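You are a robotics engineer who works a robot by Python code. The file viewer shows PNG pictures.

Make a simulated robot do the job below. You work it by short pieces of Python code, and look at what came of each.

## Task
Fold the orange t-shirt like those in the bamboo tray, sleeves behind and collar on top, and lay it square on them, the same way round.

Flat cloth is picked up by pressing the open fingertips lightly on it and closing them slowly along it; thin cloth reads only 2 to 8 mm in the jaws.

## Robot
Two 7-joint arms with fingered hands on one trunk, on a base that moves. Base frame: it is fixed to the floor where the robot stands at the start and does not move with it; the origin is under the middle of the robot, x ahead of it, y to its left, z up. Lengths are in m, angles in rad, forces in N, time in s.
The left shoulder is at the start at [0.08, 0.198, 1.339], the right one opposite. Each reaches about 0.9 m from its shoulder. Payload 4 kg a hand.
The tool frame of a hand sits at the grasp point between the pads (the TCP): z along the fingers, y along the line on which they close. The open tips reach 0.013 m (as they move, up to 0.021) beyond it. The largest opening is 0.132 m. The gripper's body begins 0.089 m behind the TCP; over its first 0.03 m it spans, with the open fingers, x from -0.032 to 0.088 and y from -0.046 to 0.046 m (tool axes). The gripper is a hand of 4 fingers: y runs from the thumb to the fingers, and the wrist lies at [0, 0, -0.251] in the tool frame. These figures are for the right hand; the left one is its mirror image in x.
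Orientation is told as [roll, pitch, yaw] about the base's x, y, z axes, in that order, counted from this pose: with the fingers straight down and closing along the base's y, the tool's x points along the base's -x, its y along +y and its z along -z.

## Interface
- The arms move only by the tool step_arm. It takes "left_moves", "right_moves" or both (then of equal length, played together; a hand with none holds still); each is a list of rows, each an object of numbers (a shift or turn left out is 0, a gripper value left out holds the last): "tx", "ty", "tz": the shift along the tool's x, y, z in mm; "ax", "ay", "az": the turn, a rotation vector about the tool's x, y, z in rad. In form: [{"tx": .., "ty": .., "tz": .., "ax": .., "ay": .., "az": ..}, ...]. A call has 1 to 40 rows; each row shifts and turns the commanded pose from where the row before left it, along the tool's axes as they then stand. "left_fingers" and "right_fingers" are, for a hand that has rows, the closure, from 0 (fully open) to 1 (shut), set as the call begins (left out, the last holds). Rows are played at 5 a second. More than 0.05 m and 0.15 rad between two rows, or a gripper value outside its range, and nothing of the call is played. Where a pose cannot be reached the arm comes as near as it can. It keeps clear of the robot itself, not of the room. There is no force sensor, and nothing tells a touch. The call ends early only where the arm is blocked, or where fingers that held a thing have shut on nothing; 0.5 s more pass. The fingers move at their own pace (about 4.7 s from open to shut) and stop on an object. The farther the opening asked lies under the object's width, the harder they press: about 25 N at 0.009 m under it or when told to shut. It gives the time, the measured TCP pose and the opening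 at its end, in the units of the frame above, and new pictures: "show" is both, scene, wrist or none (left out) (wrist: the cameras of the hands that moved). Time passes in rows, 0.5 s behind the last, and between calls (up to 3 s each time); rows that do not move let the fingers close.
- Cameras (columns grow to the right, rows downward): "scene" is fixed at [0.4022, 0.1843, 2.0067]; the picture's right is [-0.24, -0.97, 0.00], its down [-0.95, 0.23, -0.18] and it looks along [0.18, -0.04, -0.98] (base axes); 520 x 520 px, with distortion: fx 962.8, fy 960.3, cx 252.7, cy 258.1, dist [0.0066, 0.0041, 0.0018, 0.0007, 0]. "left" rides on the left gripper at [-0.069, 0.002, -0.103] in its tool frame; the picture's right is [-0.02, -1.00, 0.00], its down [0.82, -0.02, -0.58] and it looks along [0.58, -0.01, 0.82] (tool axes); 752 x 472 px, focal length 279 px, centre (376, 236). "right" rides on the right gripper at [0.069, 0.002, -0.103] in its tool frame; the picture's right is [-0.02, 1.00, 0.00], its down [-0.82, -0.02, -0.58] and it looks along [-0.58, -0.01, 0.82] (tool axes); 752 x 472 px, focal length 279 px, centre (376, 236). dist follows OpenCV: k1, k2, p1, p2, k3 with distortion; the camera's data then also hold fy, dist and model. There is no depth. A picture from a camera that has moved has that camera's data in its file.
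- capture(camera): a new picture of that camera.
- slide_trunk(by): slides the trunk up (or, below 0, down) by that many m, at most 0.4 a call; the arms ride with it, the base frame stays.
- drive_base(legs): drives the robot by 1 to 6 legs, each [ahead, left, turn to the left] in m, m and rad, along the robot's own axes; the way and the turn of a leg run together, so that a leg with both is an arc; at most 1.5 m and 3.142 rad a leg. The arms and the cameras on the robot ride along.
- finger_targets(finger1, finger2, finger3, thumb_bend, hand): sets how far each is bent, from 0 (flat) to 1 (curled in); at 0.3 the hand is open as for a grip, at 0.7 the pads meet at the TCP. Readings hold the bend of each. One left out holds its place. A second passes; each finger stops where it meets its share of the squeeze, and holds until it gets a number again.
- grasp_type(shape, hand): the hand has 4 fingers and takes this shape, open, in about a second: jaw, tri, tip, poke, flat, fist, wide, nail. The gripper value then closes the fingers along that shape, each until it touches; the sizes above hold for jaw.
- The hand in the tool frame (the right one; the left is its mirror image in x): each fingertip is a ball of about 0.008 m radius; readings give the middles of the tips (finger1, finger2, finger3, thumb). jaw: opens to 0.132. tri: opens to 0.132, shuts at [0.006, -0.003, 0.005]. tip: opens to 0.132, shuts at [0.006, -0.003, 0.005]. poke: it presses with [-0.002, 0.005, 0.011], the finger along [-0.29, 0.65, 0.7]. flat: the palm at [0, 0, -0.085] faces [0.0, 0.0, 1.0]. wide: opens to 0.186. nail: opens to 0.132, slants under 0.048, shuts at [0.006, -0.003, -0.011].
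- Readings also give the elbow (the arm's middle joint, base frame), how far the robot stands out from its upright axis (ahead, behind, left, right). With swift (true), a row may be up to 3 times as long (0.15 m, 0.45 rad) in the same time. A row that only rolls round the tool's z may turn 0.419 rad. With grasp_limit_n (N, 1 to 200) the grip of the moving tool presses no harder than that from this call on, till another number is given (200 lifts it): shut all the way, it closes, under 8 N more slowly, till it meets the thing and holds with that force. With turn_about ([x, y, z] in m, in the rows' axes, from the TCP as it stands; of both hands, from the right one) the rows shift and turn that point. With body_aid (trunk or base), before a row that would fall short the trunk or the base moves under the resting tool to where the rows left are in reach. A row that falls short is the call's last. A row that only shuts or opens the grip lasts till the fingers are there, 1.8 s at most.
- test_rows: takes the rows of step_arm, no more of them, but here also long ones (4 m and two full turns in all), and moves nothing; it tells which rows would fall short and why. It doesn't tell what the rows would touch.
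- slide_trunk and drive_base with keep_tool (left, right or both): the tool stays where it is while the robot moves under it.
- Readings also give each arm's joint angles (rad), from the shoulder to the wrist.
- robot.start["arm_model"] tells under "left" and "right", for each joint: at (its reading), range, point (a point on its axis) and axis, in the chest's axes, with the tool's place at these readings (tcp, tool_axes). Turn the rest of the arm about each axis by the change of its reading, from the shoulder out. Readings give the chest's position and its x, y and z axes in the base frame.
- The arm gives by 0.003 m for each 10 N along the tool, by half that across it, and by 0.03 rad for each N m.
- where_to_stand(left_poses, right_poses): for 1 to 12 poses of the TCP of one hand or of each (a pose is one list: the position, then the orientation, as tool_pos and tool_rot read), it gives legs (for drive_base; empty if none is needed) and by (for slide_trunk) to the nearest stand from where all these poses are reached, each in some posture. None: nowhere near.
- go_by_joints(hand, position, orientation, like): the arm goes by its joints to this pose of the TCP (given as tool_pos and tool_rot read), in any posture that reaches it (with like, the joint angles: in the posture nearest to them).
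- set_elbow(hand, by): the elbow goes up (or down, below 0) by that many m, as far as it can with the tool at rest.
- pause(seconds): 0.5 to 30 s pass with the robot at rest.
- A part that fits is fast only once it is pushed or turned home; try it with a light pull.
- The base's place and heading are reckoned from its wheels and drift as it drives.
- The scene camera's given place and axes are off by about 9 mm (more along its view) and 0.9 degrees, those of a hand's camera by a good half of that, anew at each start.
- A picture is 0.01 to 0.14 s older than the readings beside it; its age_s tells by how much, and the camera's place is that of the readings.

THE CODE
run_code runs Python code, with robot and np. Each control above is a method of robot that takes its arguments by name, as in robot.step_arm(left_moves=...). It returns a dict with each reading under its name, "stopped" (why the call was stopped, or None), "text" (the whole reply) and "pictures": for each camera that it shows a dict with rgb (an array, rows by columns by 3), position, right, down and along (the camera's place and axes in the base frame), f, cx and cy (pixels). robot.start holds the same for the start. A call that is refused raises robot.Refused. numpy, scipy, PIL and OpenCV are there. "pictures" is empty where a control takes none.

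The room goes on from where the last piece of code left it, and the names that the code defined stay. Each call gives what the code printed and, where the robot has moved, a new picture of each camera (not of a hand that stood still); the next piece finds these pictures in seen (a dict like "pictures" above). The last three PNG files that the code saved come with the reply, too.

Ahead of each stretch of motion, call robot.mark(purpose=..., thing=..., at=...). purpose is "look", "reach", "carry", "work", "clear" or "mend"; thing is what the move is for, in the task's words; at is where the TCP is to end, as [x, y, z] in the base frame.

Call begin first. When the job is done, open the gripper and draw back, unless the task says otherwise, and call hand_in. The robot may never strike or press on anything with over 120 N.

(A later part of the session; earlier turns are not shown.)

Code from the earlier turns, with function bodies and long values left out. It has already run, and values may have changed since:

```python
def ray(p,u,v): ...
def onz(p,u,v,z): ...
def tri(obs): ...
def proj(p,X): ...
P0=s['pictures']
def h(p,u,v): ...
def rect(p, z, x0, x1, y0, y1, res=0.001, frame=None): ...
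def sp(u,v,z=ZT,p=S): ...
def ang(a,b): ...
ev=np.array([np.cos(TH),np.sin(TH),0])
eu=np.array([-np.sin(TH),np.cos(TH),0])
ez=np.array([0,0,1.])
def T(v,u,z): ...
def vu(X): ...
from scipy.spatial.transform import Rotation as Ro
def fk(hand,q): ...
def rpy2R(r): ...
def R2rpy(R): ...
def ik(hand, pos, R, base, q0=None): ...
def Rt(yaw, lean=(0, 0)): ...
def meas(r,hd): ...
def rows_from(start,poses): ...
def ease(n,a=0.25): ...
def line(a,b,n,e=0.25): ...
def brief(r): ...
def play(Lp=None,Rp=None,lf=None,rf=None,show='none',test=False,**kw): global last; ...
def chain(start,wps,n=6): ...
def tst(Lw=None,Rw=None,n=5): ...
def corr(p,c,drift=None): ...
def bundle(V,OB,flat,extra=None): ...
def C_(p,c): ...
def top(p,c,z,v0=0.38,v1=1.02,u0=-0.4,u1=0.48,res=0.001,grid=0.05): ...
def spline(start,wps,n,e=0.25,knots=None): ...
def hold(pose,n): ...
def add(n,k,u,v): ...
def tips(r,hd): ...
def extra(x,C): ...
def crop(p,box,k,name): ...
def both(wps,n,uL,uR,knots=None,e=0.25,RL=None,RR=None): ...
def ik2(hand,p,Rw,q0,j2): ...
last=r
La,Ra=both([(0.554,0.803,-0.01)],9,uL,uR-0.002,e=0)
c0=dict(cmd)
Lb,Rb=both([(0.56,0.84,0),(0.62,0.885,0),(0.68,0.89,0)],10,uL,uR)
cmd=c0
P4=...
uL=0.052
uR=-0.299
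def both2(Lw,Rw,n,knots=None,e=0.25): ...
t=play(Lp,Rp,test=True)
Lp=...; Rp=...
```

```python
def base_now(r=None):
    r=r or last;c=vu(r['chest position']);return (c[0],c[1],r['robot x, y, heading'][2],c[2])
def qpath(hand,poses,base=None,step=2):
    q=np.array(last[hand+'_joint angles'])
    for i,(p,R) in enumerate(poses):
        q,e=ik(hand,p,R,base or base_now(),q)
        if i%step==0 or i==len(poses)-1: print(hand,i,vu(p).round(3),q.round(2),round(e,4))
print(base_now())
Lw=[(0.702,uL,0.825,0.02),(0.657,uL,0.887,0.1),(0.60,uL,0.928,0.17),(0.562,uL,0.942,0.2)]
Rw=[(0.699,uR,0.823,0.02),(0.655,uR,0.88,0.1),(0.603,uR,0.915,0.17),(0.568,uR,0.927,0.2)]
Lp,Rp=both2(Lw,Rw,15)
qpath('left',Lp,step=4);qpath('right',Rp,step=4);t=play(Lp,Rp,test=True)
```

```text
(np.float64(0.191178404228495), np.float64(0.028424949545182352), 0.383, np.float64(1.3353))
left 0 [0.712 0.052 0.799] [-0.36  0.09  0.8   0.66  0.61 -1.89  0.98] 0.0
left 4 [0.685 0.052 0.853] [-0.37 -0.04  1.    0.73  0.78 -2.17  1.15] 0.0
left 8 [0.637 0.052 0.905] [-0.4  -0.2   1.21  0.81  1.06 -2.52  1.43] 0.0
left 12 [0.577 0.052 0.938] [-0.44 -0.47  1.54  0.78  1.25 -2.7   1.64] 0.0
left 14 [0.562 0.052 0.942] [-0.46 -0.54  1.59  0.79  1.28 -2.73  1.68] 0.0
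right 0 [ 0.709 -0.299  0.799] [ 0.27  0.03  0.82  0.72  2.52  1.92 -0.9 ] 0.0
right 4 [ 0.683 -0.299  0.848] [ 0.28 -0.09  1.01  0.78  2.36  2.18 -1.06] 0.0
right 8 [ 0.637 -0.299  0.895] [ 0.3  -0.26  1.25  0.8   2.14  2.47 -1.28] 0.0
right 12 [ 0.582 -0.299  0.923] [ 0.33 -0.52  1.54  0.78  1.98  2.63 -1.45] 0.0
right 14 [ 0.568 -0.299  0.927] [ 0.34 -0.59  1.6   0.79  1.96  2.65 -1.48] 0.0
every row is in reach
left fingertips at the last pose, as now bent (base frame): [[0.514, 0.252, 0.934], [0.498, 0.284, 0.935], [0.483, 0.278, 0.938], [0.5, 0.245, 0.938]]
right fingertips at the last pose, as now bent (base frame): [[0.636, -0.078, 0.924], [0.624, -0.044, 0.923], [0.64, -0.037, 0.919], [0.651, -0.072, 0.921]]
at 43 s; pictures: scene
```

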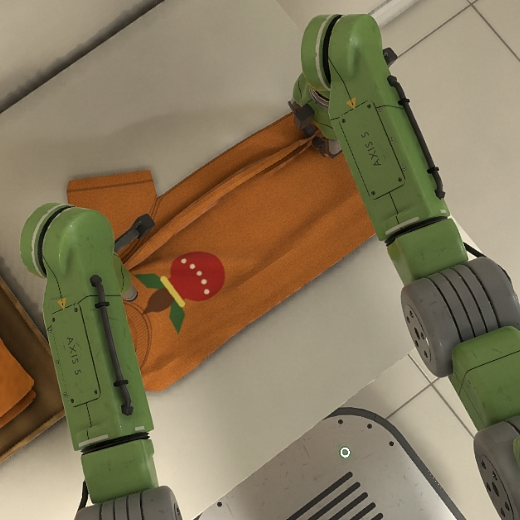

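```python
Lw=[(0.702,uL,0.825,0.02),(0.657,uL,0.886,0.1),(0.605,uL,0.926,0.17),(0.572,uL,0.938,0.2)]
Rw=[(0.699,uR,0.823,0.02),(0.655,uR,0.88,0.1),(0.607,uR,0.913,0.17),(0.577,uR,0.923,0.2)]
Lp,Rp=both2(Lw,Rw,16)
robot.mark(purpose='work',thing='orange t-shirt, far side and sleeve',at=list(T(0.572,uL,0.938)))
r=play(Lp,Rp,show='both');P5=r['pictures']
crop(P5['right'],(260,60,500,260),5,'a.png');crop(P5['scene'],(60,120,420,440),3.3,'b.png');crop(P5['left'],(200,0,520,300),3,'c.png')
```

```text
t 46.4 stopped None chest z 1.3337
left vu [0.5721 0.0513 0.9383] err mm [ 0.1 -0.7  0.3] rot err [ 0.003 -0.002 -0.   ] w 0.0 bend [0.68, 0.7, 0.69, 0.7] 
   tips [[-0.0178, 0.0103, 0.0057], [0.0188, 0.008, 0.0056], [0.0176, -0.009, 0.0052], [-0.019, -0.0055, 0.0058]] q [-0.456, -0.503, 1.604, 0.728, 1.216, -2.67, 1.618]
right vu [ 0.5772 -0.2991  0.9231] err mm [ 0.2 -0.1  0.1] rot err [ 0.002 -0.005  0.002] w 0.0 bend [0.68, 0.7, 0.69, 0.7] 
   tips [[0.0177, 0.0123, 0.0053], [-0.0182, 0.0085, 0.0063], [-0.0182, -0.0091, 0.0062], [0.0175, -0.0054, 0.005]] q [0.339, -0.553, 1.578, 0.782, 1.976, 2.635, -1.466]
at 47 s; pictures: scene, right, left, a.png, b.png, c.png
```

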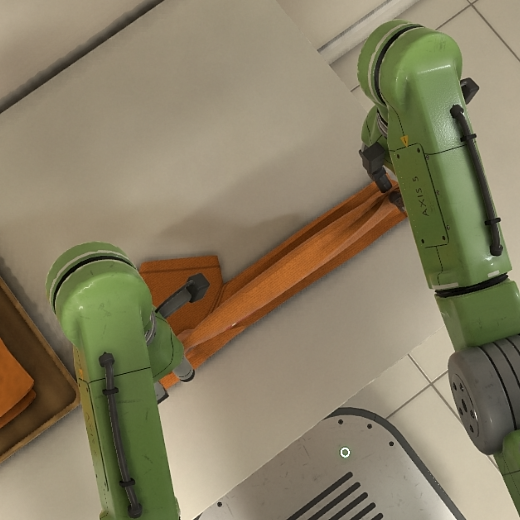

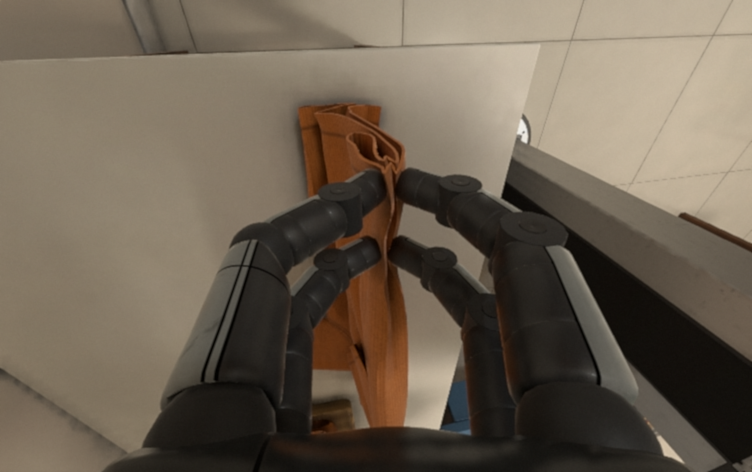

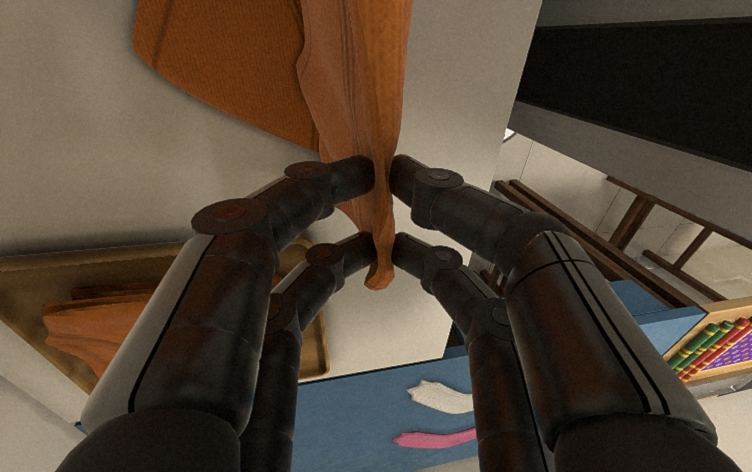

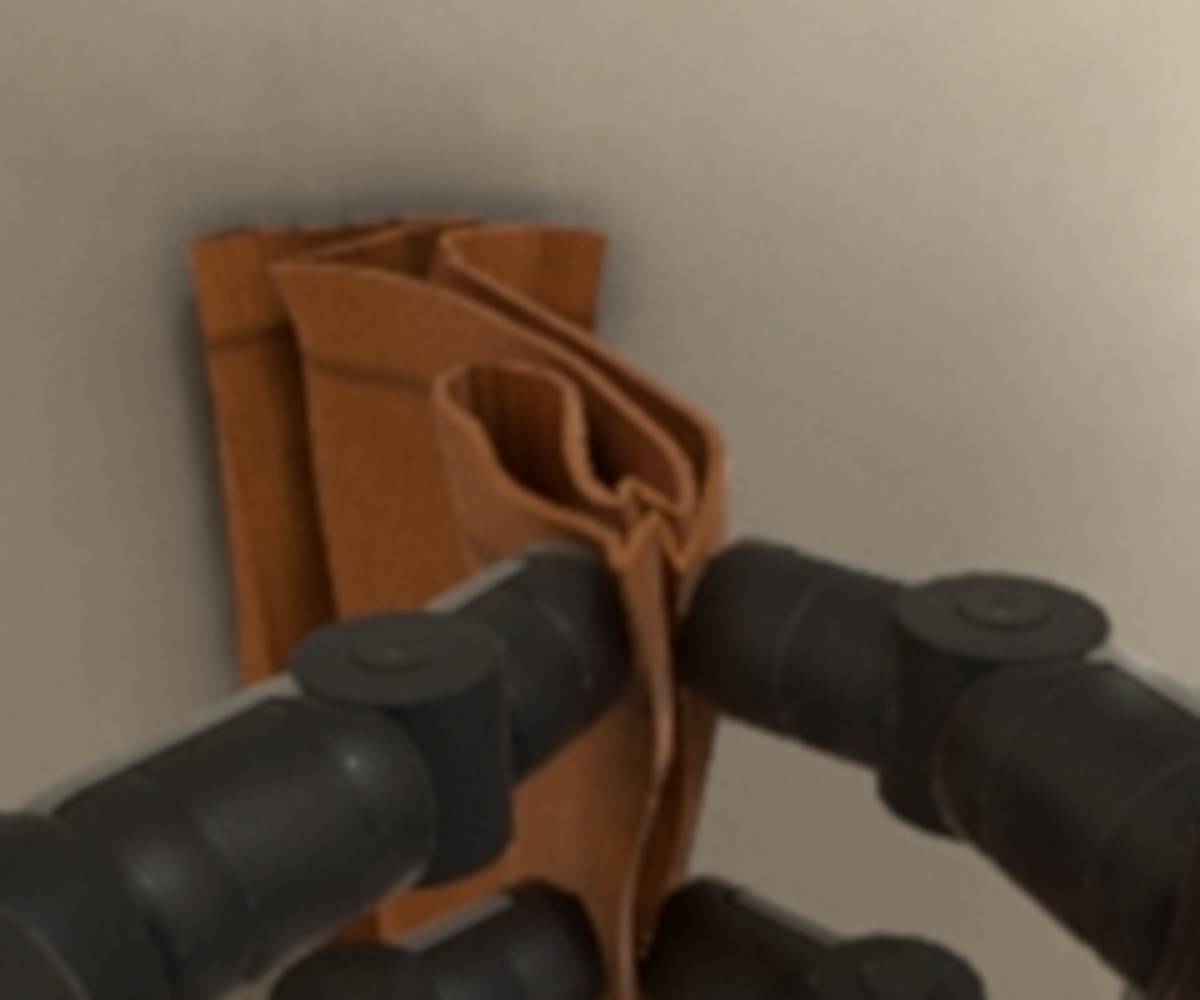

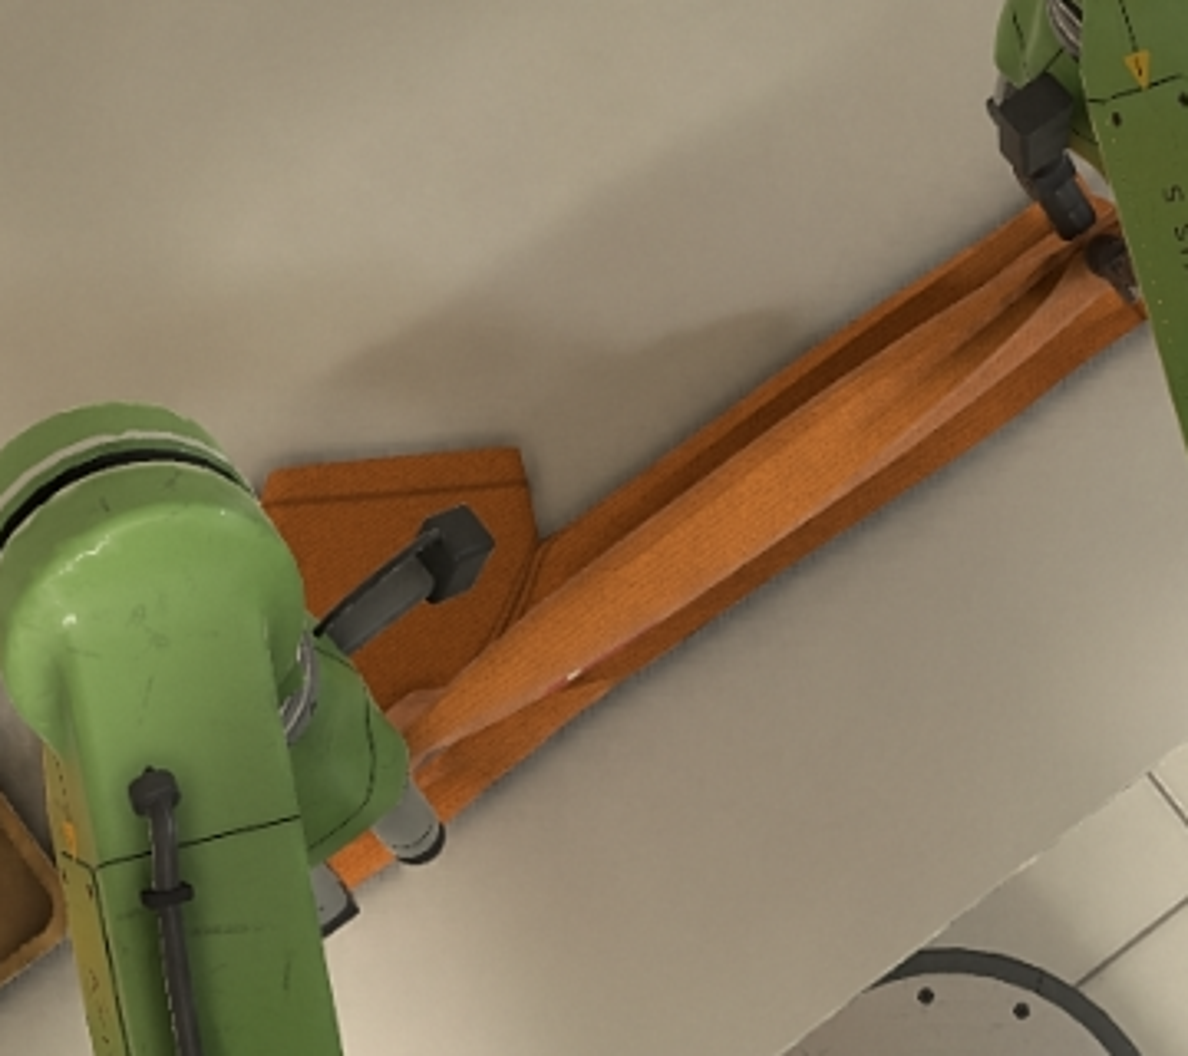

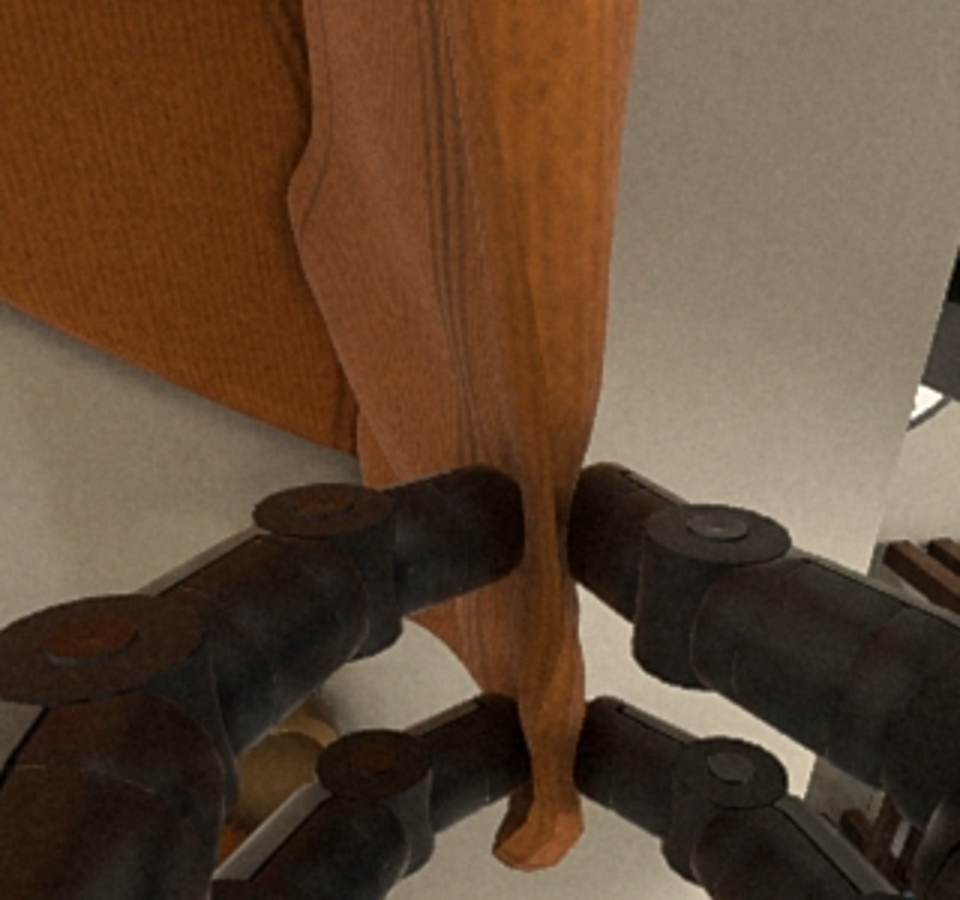

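```python
pL=C_(P5['left'],'left');pS=C_(P5['scene'],'scene');pR=C_(P5['right'],'right')
for z in(0.783,0.79,0.80,0.81,0.82,0.83):
    X=onz(pL,297,66,z);print(vu(X),proj(pS,X)[0],proj(pR,X)[0])
print('first sleeve tip',vu(onz(pL,135,48,0.783)),vu(onz(pS,141,263,0.783)))
print('hem bits',[vu(onz(pR,*uv,0.785)) for uv in[(299,109),(315,113),(348,108),(381,107)]])
crop(P5['right'],(280,280,440,440),6,'a.png');crop(P5['scene'],(150,280,260,380),9,'b.png')
```

```text
[0.6062 0.0065 0.783 ] [[184.7658 330.4866]] [[346.1687 349.9827]]
[0.6058 0.006  0.79  ] [[184.8326 329.8517]] [[346.8841 354.052 ]]
[0.6054 0.0053 0.8   ] [[184.9295 328.9322]] [[347.9425 360.0722]]
[0.6049 0.0046 0.81  ] [[185.0279 327.9975]] [[349.0461 366.35  ]]
[0.6044 0.0039 0.82  ] [[185.1279 327.0475]] [[350.198  372.9024]]
[0.604  0.0032 0.83  ] [[185.2296 326.0815]] [[351.4015 379.7478]]
first sleeve tip [ 0.7095 -0.0026  0.783 ] [ 0.7104 -0.0004  0.783 ]
hem bits [array([ 0.6137, -0.3249,  0.785 ]), array([ 0.6021, -0.3212,  0.785 ]), array([ 0.5758, -0.3232,  0.785 ]), array([ 0.5489, -0.3222,  0.785 ])]
at 47 s; pictures: a.png, b.png
```

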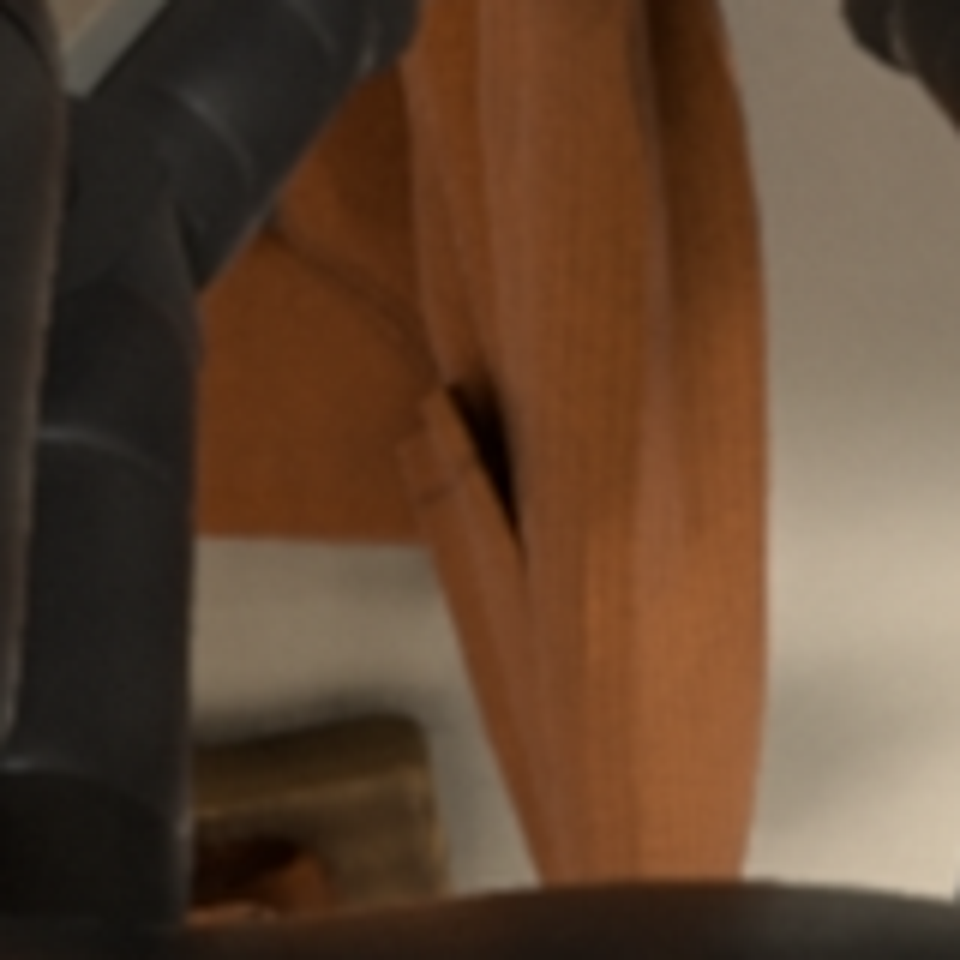

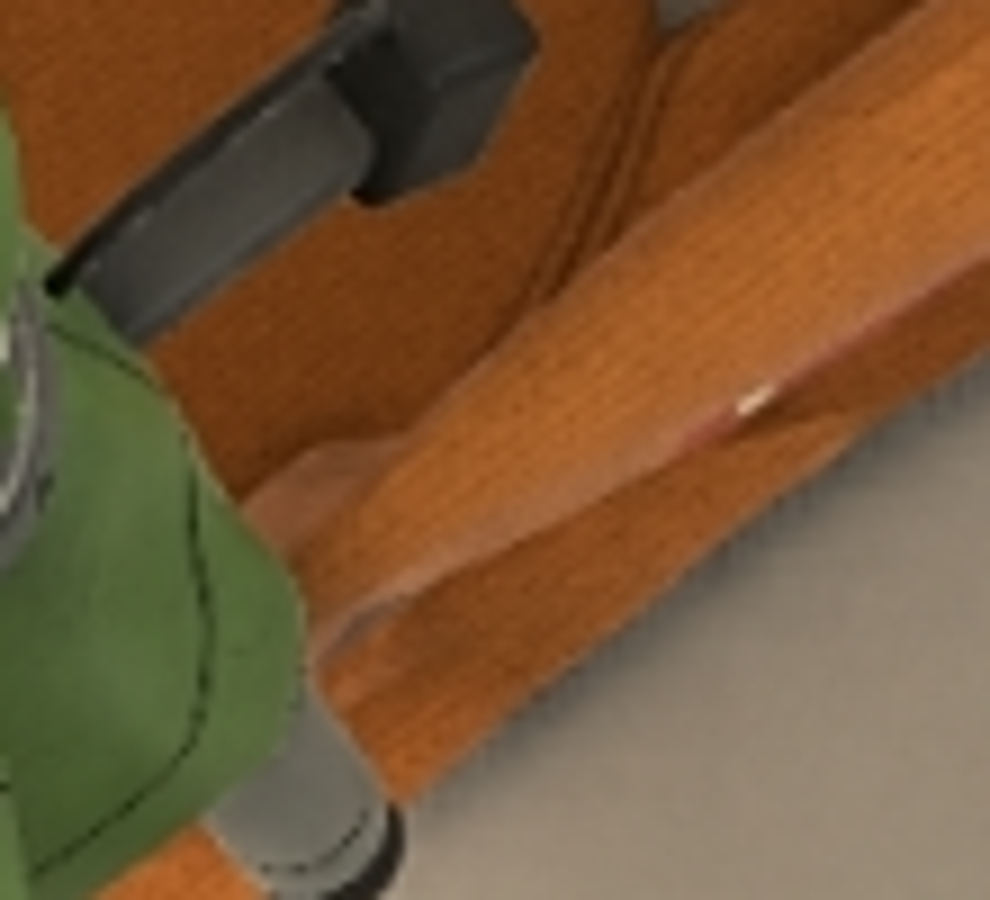

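```python
Lw=[(0.560,uL,0.946,0.24),(0.548,uL,0.941,0.27),(0.56,uL,0.932,0.24),(0.61,uL,0.918,0.2),(0.64,uL,0.885,0.18),(0.658,uL,0.848,0.16)]
Rw=[(0.566,uR,0.931,0.24),(0.556,uR,0.928,0.27),(0.566,uR,0.921,0.24),(0.61,uR,0.908,0.2),(0.637,uR,0.88,0.18),(0.654,uR,0.847,0.16)]
kn=[0,2,4,6,10,14,18]
Lp,Rp=both2(Lw,Rw,19,knots=kn,e=0.12)
qpath('right',Rp,step=2);t=play(Lp,Rp,test=True)
if 'every row' in t['text']:
    robot.mark(purpose='work',thing='orange t-shirt, far side and sleeve',at=list(T(0.712,uL,0.803)))
    r=play(Lp,Rp,show='both');P6=r['pictures']
    crop(P6['right'],(300,80,560,260),4.5,'a.png')
```

```text
right 0 [ 0.575 -0.299  0.925] [ 0.33 -0.55  1.6   0.75  1.96  2.65 -1.47] 0.0
right 2 [ 0.565 -0.299  0.931] [ 0.33 -0.57  1.66  0.7   1.91  2.69 -1.52] 0.0
right 4 [ 0.556 -0.299  0.927] [ 0.33 -0.59  1.65  0.71  1.87  2.72 -1.55] 0.0
right 6 [ 0.569 -0.299  0.92 ] [ 0.33 -0.54  1.57  0.75  1.92  2.68 -1.5 ] 0.0
right 8 [ 0.593 -0.299  0.914] [ 0.31 -0.42  1.47  0.74  1.96  2.64 -1.45] 0.0
right 10 [ 0.615 -0.299  0.905] [ 0.3  -0.32  1.37  0.73  2.01  2.6  -1.39] 0.0
right 12 [ 0.629 -0.299  0.891] [ 0.29 -0.24  1.26  0.75  2.07  2.53 -1.33] 0.0
right 14 [ 0.641 -0.299  0.875] [ 0.28 -0.18  1.16  0.76  2.13  2.46 -1.27] 0.0
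right 16 [ 0.65  -0.299  0.858] [ 0.28 -0.13  1.07  0.77  2.19  2.39 -1.21] 0.0
right 18 [ 0.654 -0.299  0.847] [ 0.28 -0.1   1.02  0.77  2.22  2.34 -1.17] 0.0
every row is in reach
left fingertips at the last pose, as now bent (base frame): [[0.602, 0.289, 0.841], [0.587, 0.321, 0.841], [0.571, 0.315, 0.844], [0.588, 0.282, 0.843]]
right fingertips at the last pose, as now bent (base frame): [[0.714, -0.045, 0.844], [0.704, -0.01, 0.843], [0.719, -0.004, 0.84], [0.731, -0.038, 0.842]]
t 51.1 stopped None chest z 1.3344
left vu [0.6575 0.0515 0.8481] err mm [-0.5 -0.5  0.1] rot err [ 0.006 -0.003 -0.   ] w 0.0 bend [0.68, 0.7, 0.69, 0.7] 
   tips [[-0.0178, 0.0103, 0.0057], [0.0188, 0.008, 0.0056], [0.0176, -0.009, 0.0052], [-0.019, -0.0055, 0.0058]] q [-0.382, -0.056, 1.035, 0.691, 0.888, -2.283, 1.232]
right vu [ 0.6549 -0.2991  0.847 ] err mm [ 0.9 -0.1 -0. ] rot err [ 0.    -0.001  0.002] w 0.0 bend [0.68, 0.7, 0.69, 0.7] 
   tips [[0.0177, 0.0123, 0.0053], [-0.0182, 0.0085, 0.0063], [-0.0182, -0.0091, 0.0062], [0.0175, -0.0054, 0.005]] q [0.286, -0.101, 0.993, 0.819, 2.208, 2.365, -1.192]
at 51 s; pictures: scene, right, left, a.png
```

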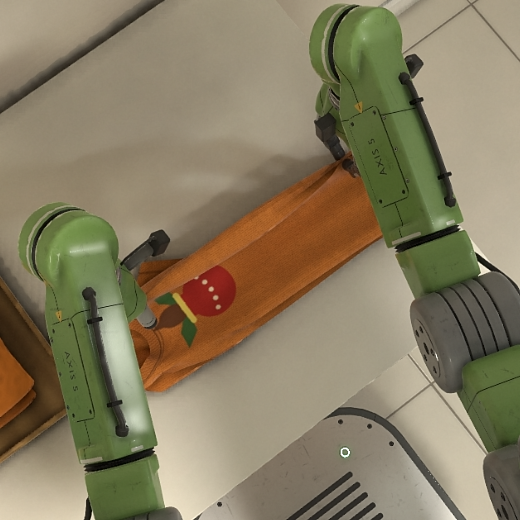

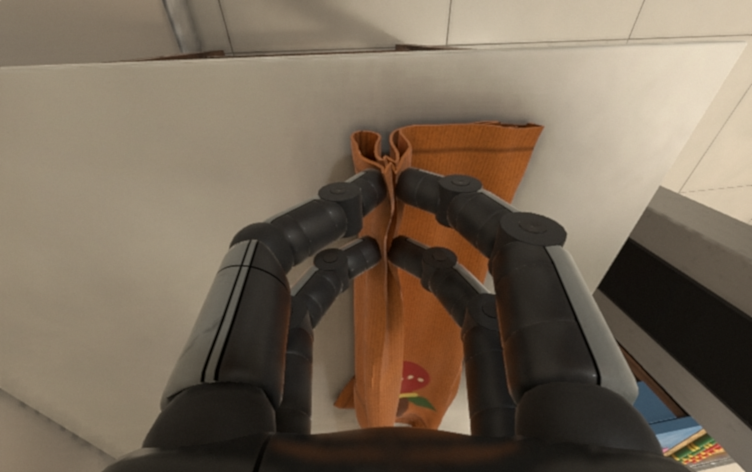

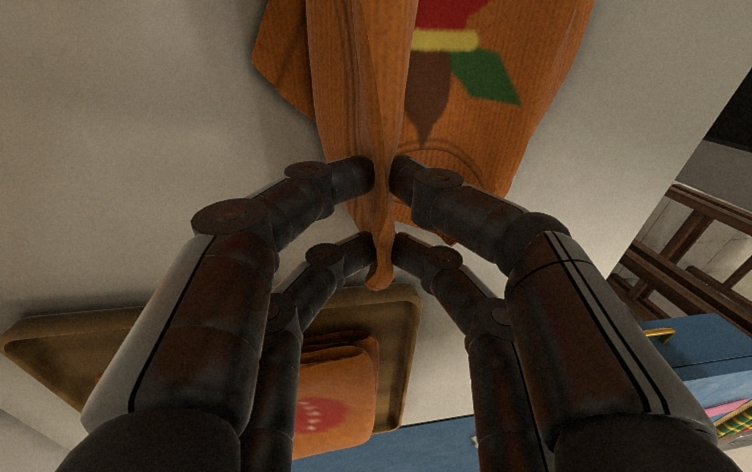

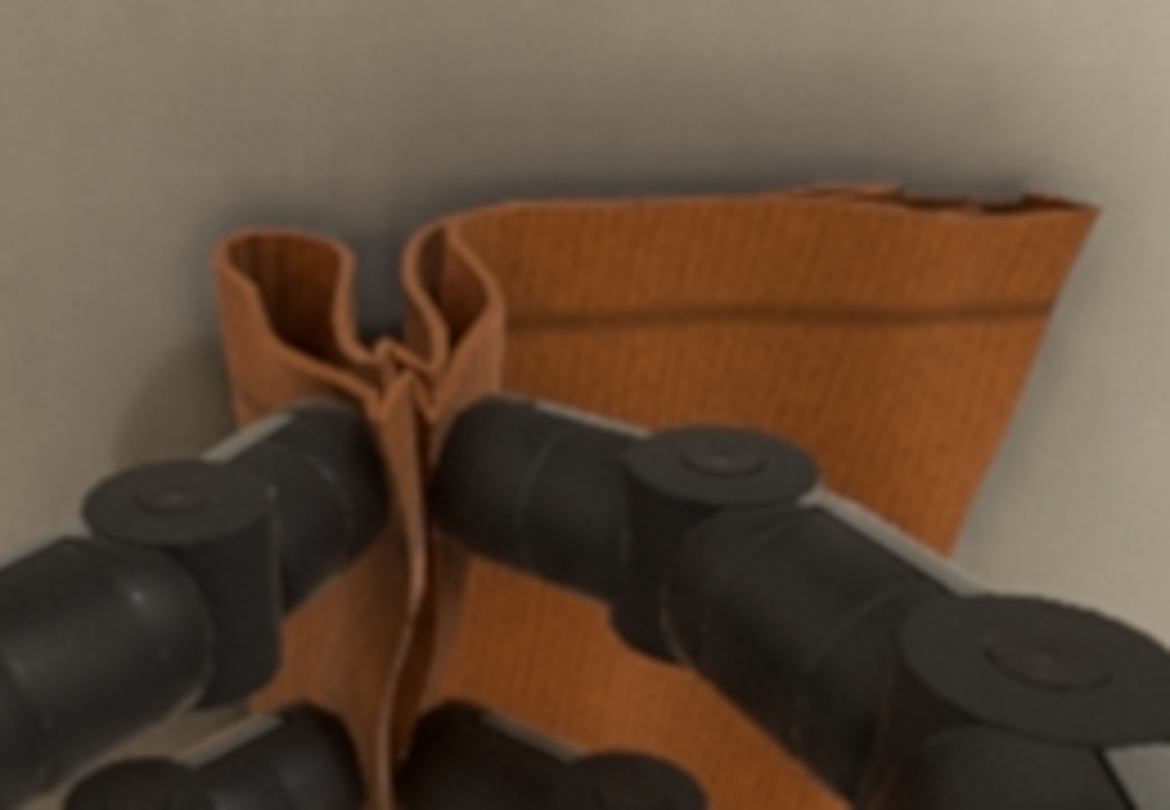

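```python
Lw=[(0.659,uL,0.832,0.17),(0.688,uL,0.821,0.2),(0.716,uL,0.805,0.2)]
Rw=[(0.655,uR,0.829,0.17),(0.685,uR,0.818,0.2),(0.712,uR,0.803,0.2)]
Lp,Rp=both2(Lw,Rw,10)
t=play(Lp,Rp,test=True)
if 'every row' in t['text']:
    r=play(Lp,Rp,show='both');P7=r['pictures']
    crop(P7['right'],(320,100,760,260),3,'a.png')
    top(P7['scene'],'scene',0.788,res=0.0008).save('c.png')
```

```text
every row is in reach
left fingertips at the last pose, as now bent (base frame): [[0.655, 0.311, 0.797], [0.64, 0.343, 0.798], [0.624, 0.337, 0.801], [0.641, 0.304, 0.8]]
right fingertips at the last pose, as now bent (base frame): [[0.768, -0.023, 0.801], [0.757, 0.012, 0.799], [0.772, 0.018, 0.796], [0.784, -0.016, 0.797]]
t 53.8 stopped None chest z 1.3344
left vu [0.7155 0.0513 0.8049] err mm [-0.5 -0.7 -0.1] rot err [ 0.004 -0.002 -0.001] w 0.0 bend [0.68, 0.7, 0.69, 0.7] 
   tips [[-0.0178, 0.0103, 0.0057], [0.0188, 0.008, 0.0056], [0.0176, -0.009, 0.0052], [-0.019, -0.0055, 0.0058]] q [-0.332, 0.363, 0.634, 0.485, 0.75, -2.047, 1.028]
right vu [ 0.7122 -0.2995  0.8034] err mm [ 0.2 -0.5  0.4] rot err [ 0.003 -0.002 -0.004] w 0.0 bend [0.68, 0.7, 0.69, 0.7] 
   tips [[0.0177, 0.0123, 0.0053], [-0.0182, 0.0085, 0.0063], [-0.0182, -0.0091, 0.0062], [0.0175, -0.0054, 0.005]] q [0.251, 0.297, 0.616, 0.62, 2.358, 2.133, -0.995]
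at 54 s; pictures: scene, right, left, a.png, c.png
```

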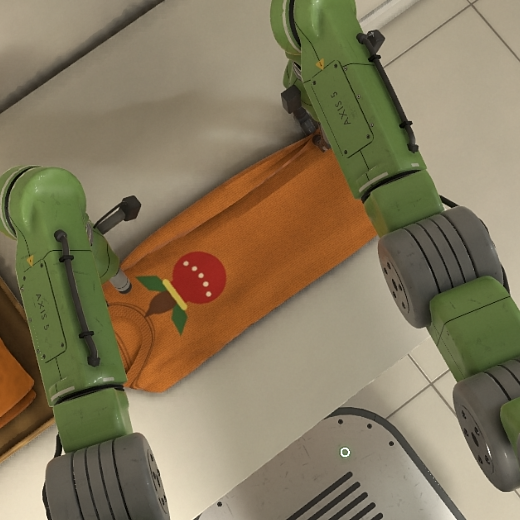

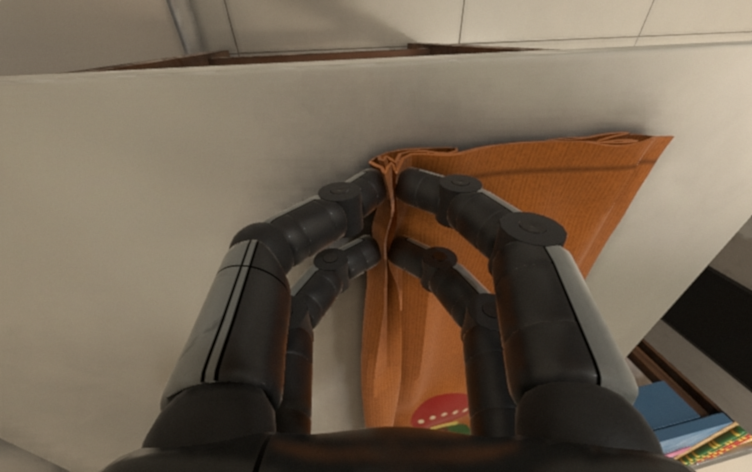

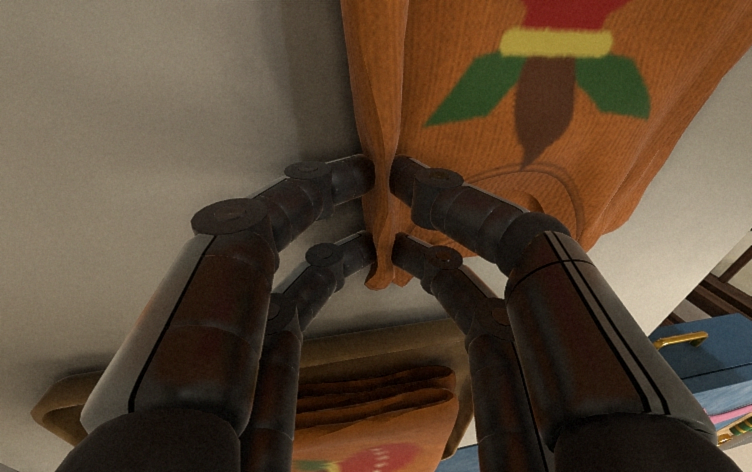

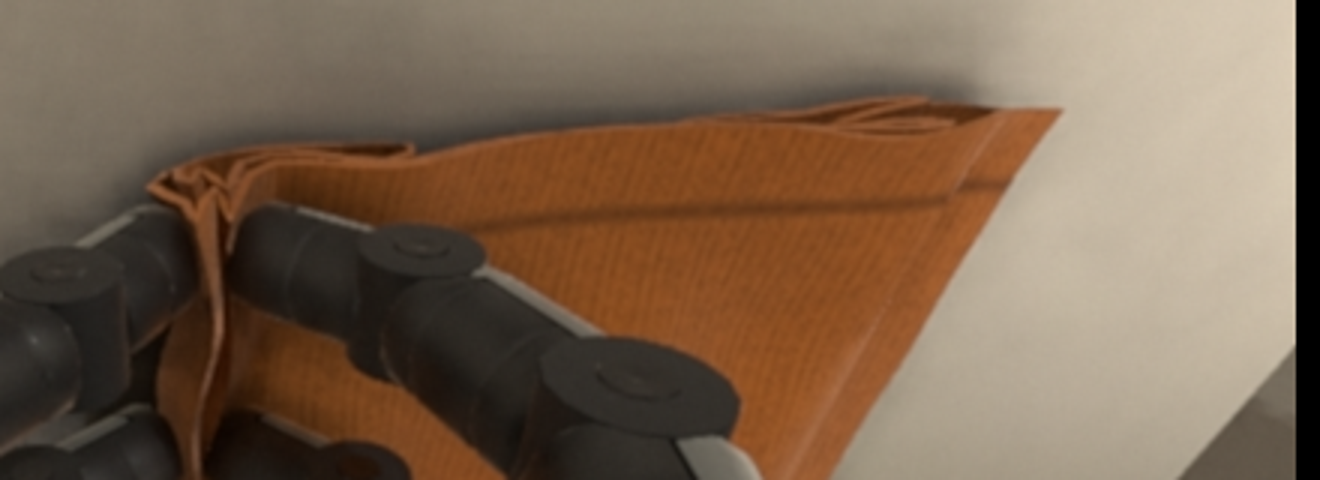

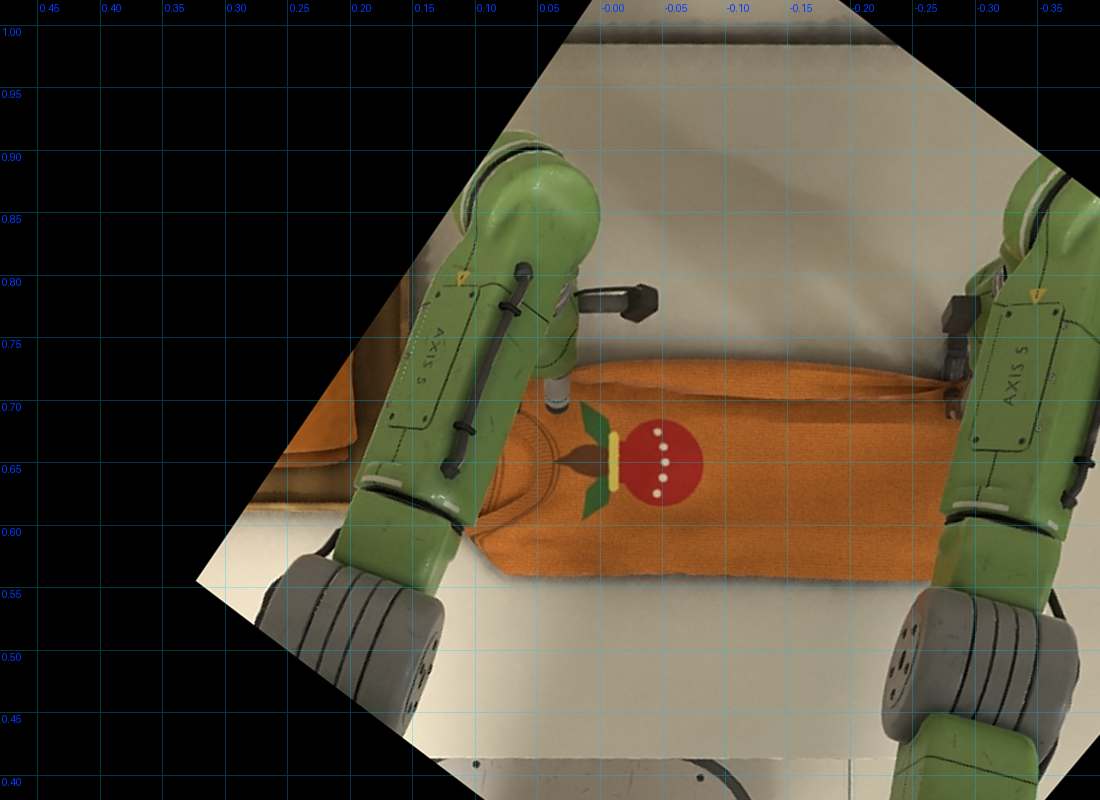

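```python
def segd(a,b,c,d):
    u=b-a;v=d-c;w=a-c;A=u@u+1e-12;B=u@v;C=v@v+1e-12;D=u@w;E=v@w;den=A*C-B*B
    s_=np.clip((B*E-C*D)/den,0,1) if den>1e-12 else 0
    t_=np.clip((B*s_+E)/C,0,1);s_=np.clip((B*t_-D)/A,0,1)
    return np.linalg.norm(w+s_*u-t_*v)
def caps(hand,q,op=0.03):
    p,R,P=fk(hand,q);sx=1 if hand=='right' else -1
    t=lambda x,y,z:p+R@np.array([x,y,z])
    C=[('up1',P[1],P[2],0.062),('up2',P[2],P[3],0.062),('el',P[3],P[4],0.052),('fore',P[4],P[5],0.048),('wrist',P[5],P[5],0.065),('neck',P[5],t(0,0,-0.13),0.042),('palm',t(0,-0.015,-0.11),t(0,0.015,-0.11),0.037),('cam',t(sx*0.07,0,-0.108),t(sx*0.04,0,-0.125),0.02)]
    for x in(-0.018,0.018):
        for y in(-1,1):
            C+=[('fing',t(x,y*0.035,-0.09),t(x,y*(0.04+op/4),-0.035),0.013),('tip',t(x,y*(0.04+op/4),-0.035),t(x,y*(0.008+op/2),0.005),0.009)]
    return C
def clear(qL,qR,op=0.03):
    best=(9,);b2=(9,)
    for a in caps('left',qL,op):
        for b in caps('right',qR,op):
            d=segd(a[1],a[2],b[1],b[2])-a[3]-b[3]
            if a[0] in('tip','fing') and b[0] in('tip','fing'):
                if d<b2[0]:b2=(round(d,3),a[0],b[0])
            elif d<best[0]:best=(round(d,3),a[0],b[0])
    return best,b2
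def gpose(hand,c,phi,alpha,beta=0,gam=0,cam_out=True):
    # c: centre of the outer (low) pair; phi: turn of the ridge (0: along v, right hand far); alpha: outward lean; beta: lean toward the collar side
    out=1 if hand=='right' else -1
    yaw={('right',True):np.pi,('right',False):0,('left',True):-np.pi,('left',False):0}[(hand,cam_out)]
    R=Rt(yaw,(out*alpha,0))
    R=Ro.from_euler('z',gam).as_matrix()@R
    R=Ro.from_rotvec(np.cross(ez,eu)*beta).as_matrix()@R
    sx=np.sign(R[:,0]@ev*out)
    R=Ro.from_euler('z',phi).as_matrix()@R
    return c-R@np.array([sx*0.018,0,0.006]),R
qL0=np.array(last['left_joint angles']);qR0=np.array(last['right_joint angles'])
b=base_now()
for cz in(1.335,1.40):
 for gam in(0,-0.35):
  for aL,aR in[(0.5,0.2),(0.75,0.2),(0.75,0.35),(0.95,0.2)]:
    B=(b[0],b[1],b[2],cz)
    pl=gpose('left',T(0.585,-0.118,0.795),0,aL,gam=gam,cam_out=False);pr=gpose('right',T(0.712,-0.118,0.795),0,aR,gam=gam)
    ql,el=ik('left',*pl,B,qL0+[-0.4,-0.6,0.3,0.5,0,0,1.5]);qr,er=ik('right',*pr,B,qR0+[0,0,0,0,0,0,-1.5])
    print(cz,gam,aL,aR,ql.round(2),round(el,3),qr.round(2),round(er,3),clear(ql,qr,0.06))
```

```text
1.335 0 0.5 0.2 [-0.98 -0.38  1.3   0.53  0.   -1.38  3.  ] 0.015 [-0.12  0.15  0.68  0.75  2.37  2.23 -2.25] 0.0 ((np.float64(-0.065), 'wrist', 'el'), (np.float64(0.037), 'tip', 'tip'))
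1.335 0 0.75 0.2 [-1.06  0.14 -0.21  1.78 -0.12 -1.53  3.  ] 0.032 [-0.12  0.15  0.68  0.75  2.37  2.23 -2.25] 0.0 ((np.float64(-0.026), 'wrist', 'up2'), (np.float64(0.035), 'tip', 'tip'))
1.335 0 0.75 0.35 [-1.06  0.14 -0.21  1.78 -0.12 -1.53  3.  ] 0.032 [-0.12  0.37  0.57  0.54  2.34  2.3  -2.31] 0.0 ((np.float64(-0.001), 'wrist', 'up2'), (np.float64(0.036), 'tip', 'tip'))
1.335 0 0.95 0.2 [-1.1   0.08 -0.21  1.79 -0.32 -1.38  3.  ] 0.048 [-0.12  0.15  0.68  0.75  2.37  2.23 -2.25] 0.0 ((np.float64(-0.002), 'wrist', 'up2'), (np.float64(0.035), 'tip', 'tip'))
1.335 -0.35 0.5 0.2 [-0.96 -0.29  0.79  1.15  0.13 -1.47  2.65] 0.0 [-0.1   0.15  0.63  0.82  2.43  2.24 -1.92] 0.0 ((np.float64(-0.041), 'wrist', 'el'), (np.float64(0.045), 'tip', 'tip'))
1.335 -0.35 0.75 0.2 [-1.05 -0.4   0.73  1.24 -0.22 -1.21  2.78] 0.0 [-0.1   0.15  0.63  0.82  2.43  2.24 -1.92] 0.0 ((np.float64(-0.003), 'wrist', 'up2'), (np.float64(0.051), 'tip', 'tip'))
1.335 -0.35 0.75 0.35 [-1.05 -0.4   0.73  1.24 -0.22 -1.21  2.78] 0.0 [-0.07  0.34  0.54  0.63  2.43  2.31 -2.  ] 0.0 ((np.float64(0.021), 'wrist', 'up2'), (np.float64(0.051), 'tip', 'tip'))
1.335 -0.35 0.95 0.2 [-1.13 -0.4   0.57  1.32 -0.54 -1.06  2.99] 0.0 [-0.1   0.15  0.63  0.82  2.43  2.24 -1.92] 0.0 ((np.float64(0.036), 'wrist', 'up2'), (np.float64(0.057), 'tip', 'fing'))
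1.4 0 0.5 0.2 [-0.98 -0.13  0.65  0.93  0.   -1.38  3.  ] 0.015 [-0.12  0.26  0.5   0.62  2.54  1.93 -2.09] 0.0 ((np.float64(-0.032), 'wrist', 'el'), (np.float64(0.037), 'tip', 'tip'))
1.4 0 0.75 0.2 [-1.04  0.16 -0.21  1.57 -0.19 -1.32  3.  ] 0.036 [-0.12  0.26  0.5   0.62  2.54  1.93 -2.09] 0.0 ((np.float64(0.011), 'wrist', 'el'), (np.float64(0.034), 'tip', 'tip'))
1.4 0 0.75 0.35 [-1.04  0.16 -0.21  1.57 -0.19 -1.32  3.  ] 0.036 [-0.12  0.57  0.24  0.45  2.53  1.97 -2.12] 0.0 ((np.float64(0.051), 'wrist', 'el'), (np.float64(0.035), 'tip', 'tip'))
1.4 0 0.95 0.2 [-1.07  0.09 -0.21  1.59 -0.37 -1.19  3.  ] 0.057 [-0.12  0.26  0.5   0.62  2.54  1.93 -2.09] 0.0 ((np.float64(0.039), 'wrist', 'el'), (np.float64(0.033), 'tip', 'tip'))
1.4 -0.35 0.5 0.2 [-0.96 -0.21  0.67  1.    0.02 -1.24  2.64] 0.0 [-0.1   0.25  0.5   0.65  2.6   1.92 -1.76] 0.0 ((np.float64(-0.014), 'wrist', 'el'), (np.float64(0.045), 'tip', 'tip'))
1.4 -0.35 0.75 0.2 [-1.05 -0.3   0.6   1.08 -0.35 -1.02  2.85] 0.0 [-0.1   0.25  0.5   0.65  2.6   1.92 -1.76] 0.0 ((np.float64(0.042), 'wrist', 'el'), (np.float64(0.051), 'tip', 'tip'))
1.4 -0.35 0.75 0.35 [-1.05 -0.3   0.6   1.08 -0.35 -1.02  2.85] 0.0 [-0.07  0.51  0.27  0.51  2.63  1.98 -1.83] 0.0 ((np.float64(0.074), 'wrist', 'up2'), (np.float64(0.051), 'tip', 'tip'))
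1.4 -0.35 0.95 0.2 [-1.11  0.02 -0.21  1.56 -0.61 -0.94  3.  ] 0.007 [-0.1   0.25  0.5   0.65  2.6   1.92 -1.76] 0.0 ((np.float64(0.083), 'wrist', 'up2'), (np.float64(0.055), 'tip', 'fing'))
at 54 s; pictures: none, as the robot has not moved
```

```python
kw=dict(v0=-0.8,v1=1.1,u0=-1.6,u1=0.7,res=0.002,grid=0.2)
top(P0['right'],'right',0.0,**kw).save('a.png')
top(P0['left'],'left',0.0,**kw).save('b.png')
top(P5['right'],'right',0.0,**kw).save('c.png')
```

```text
at 54 s; pictures: a.png, b.png, c.png
```

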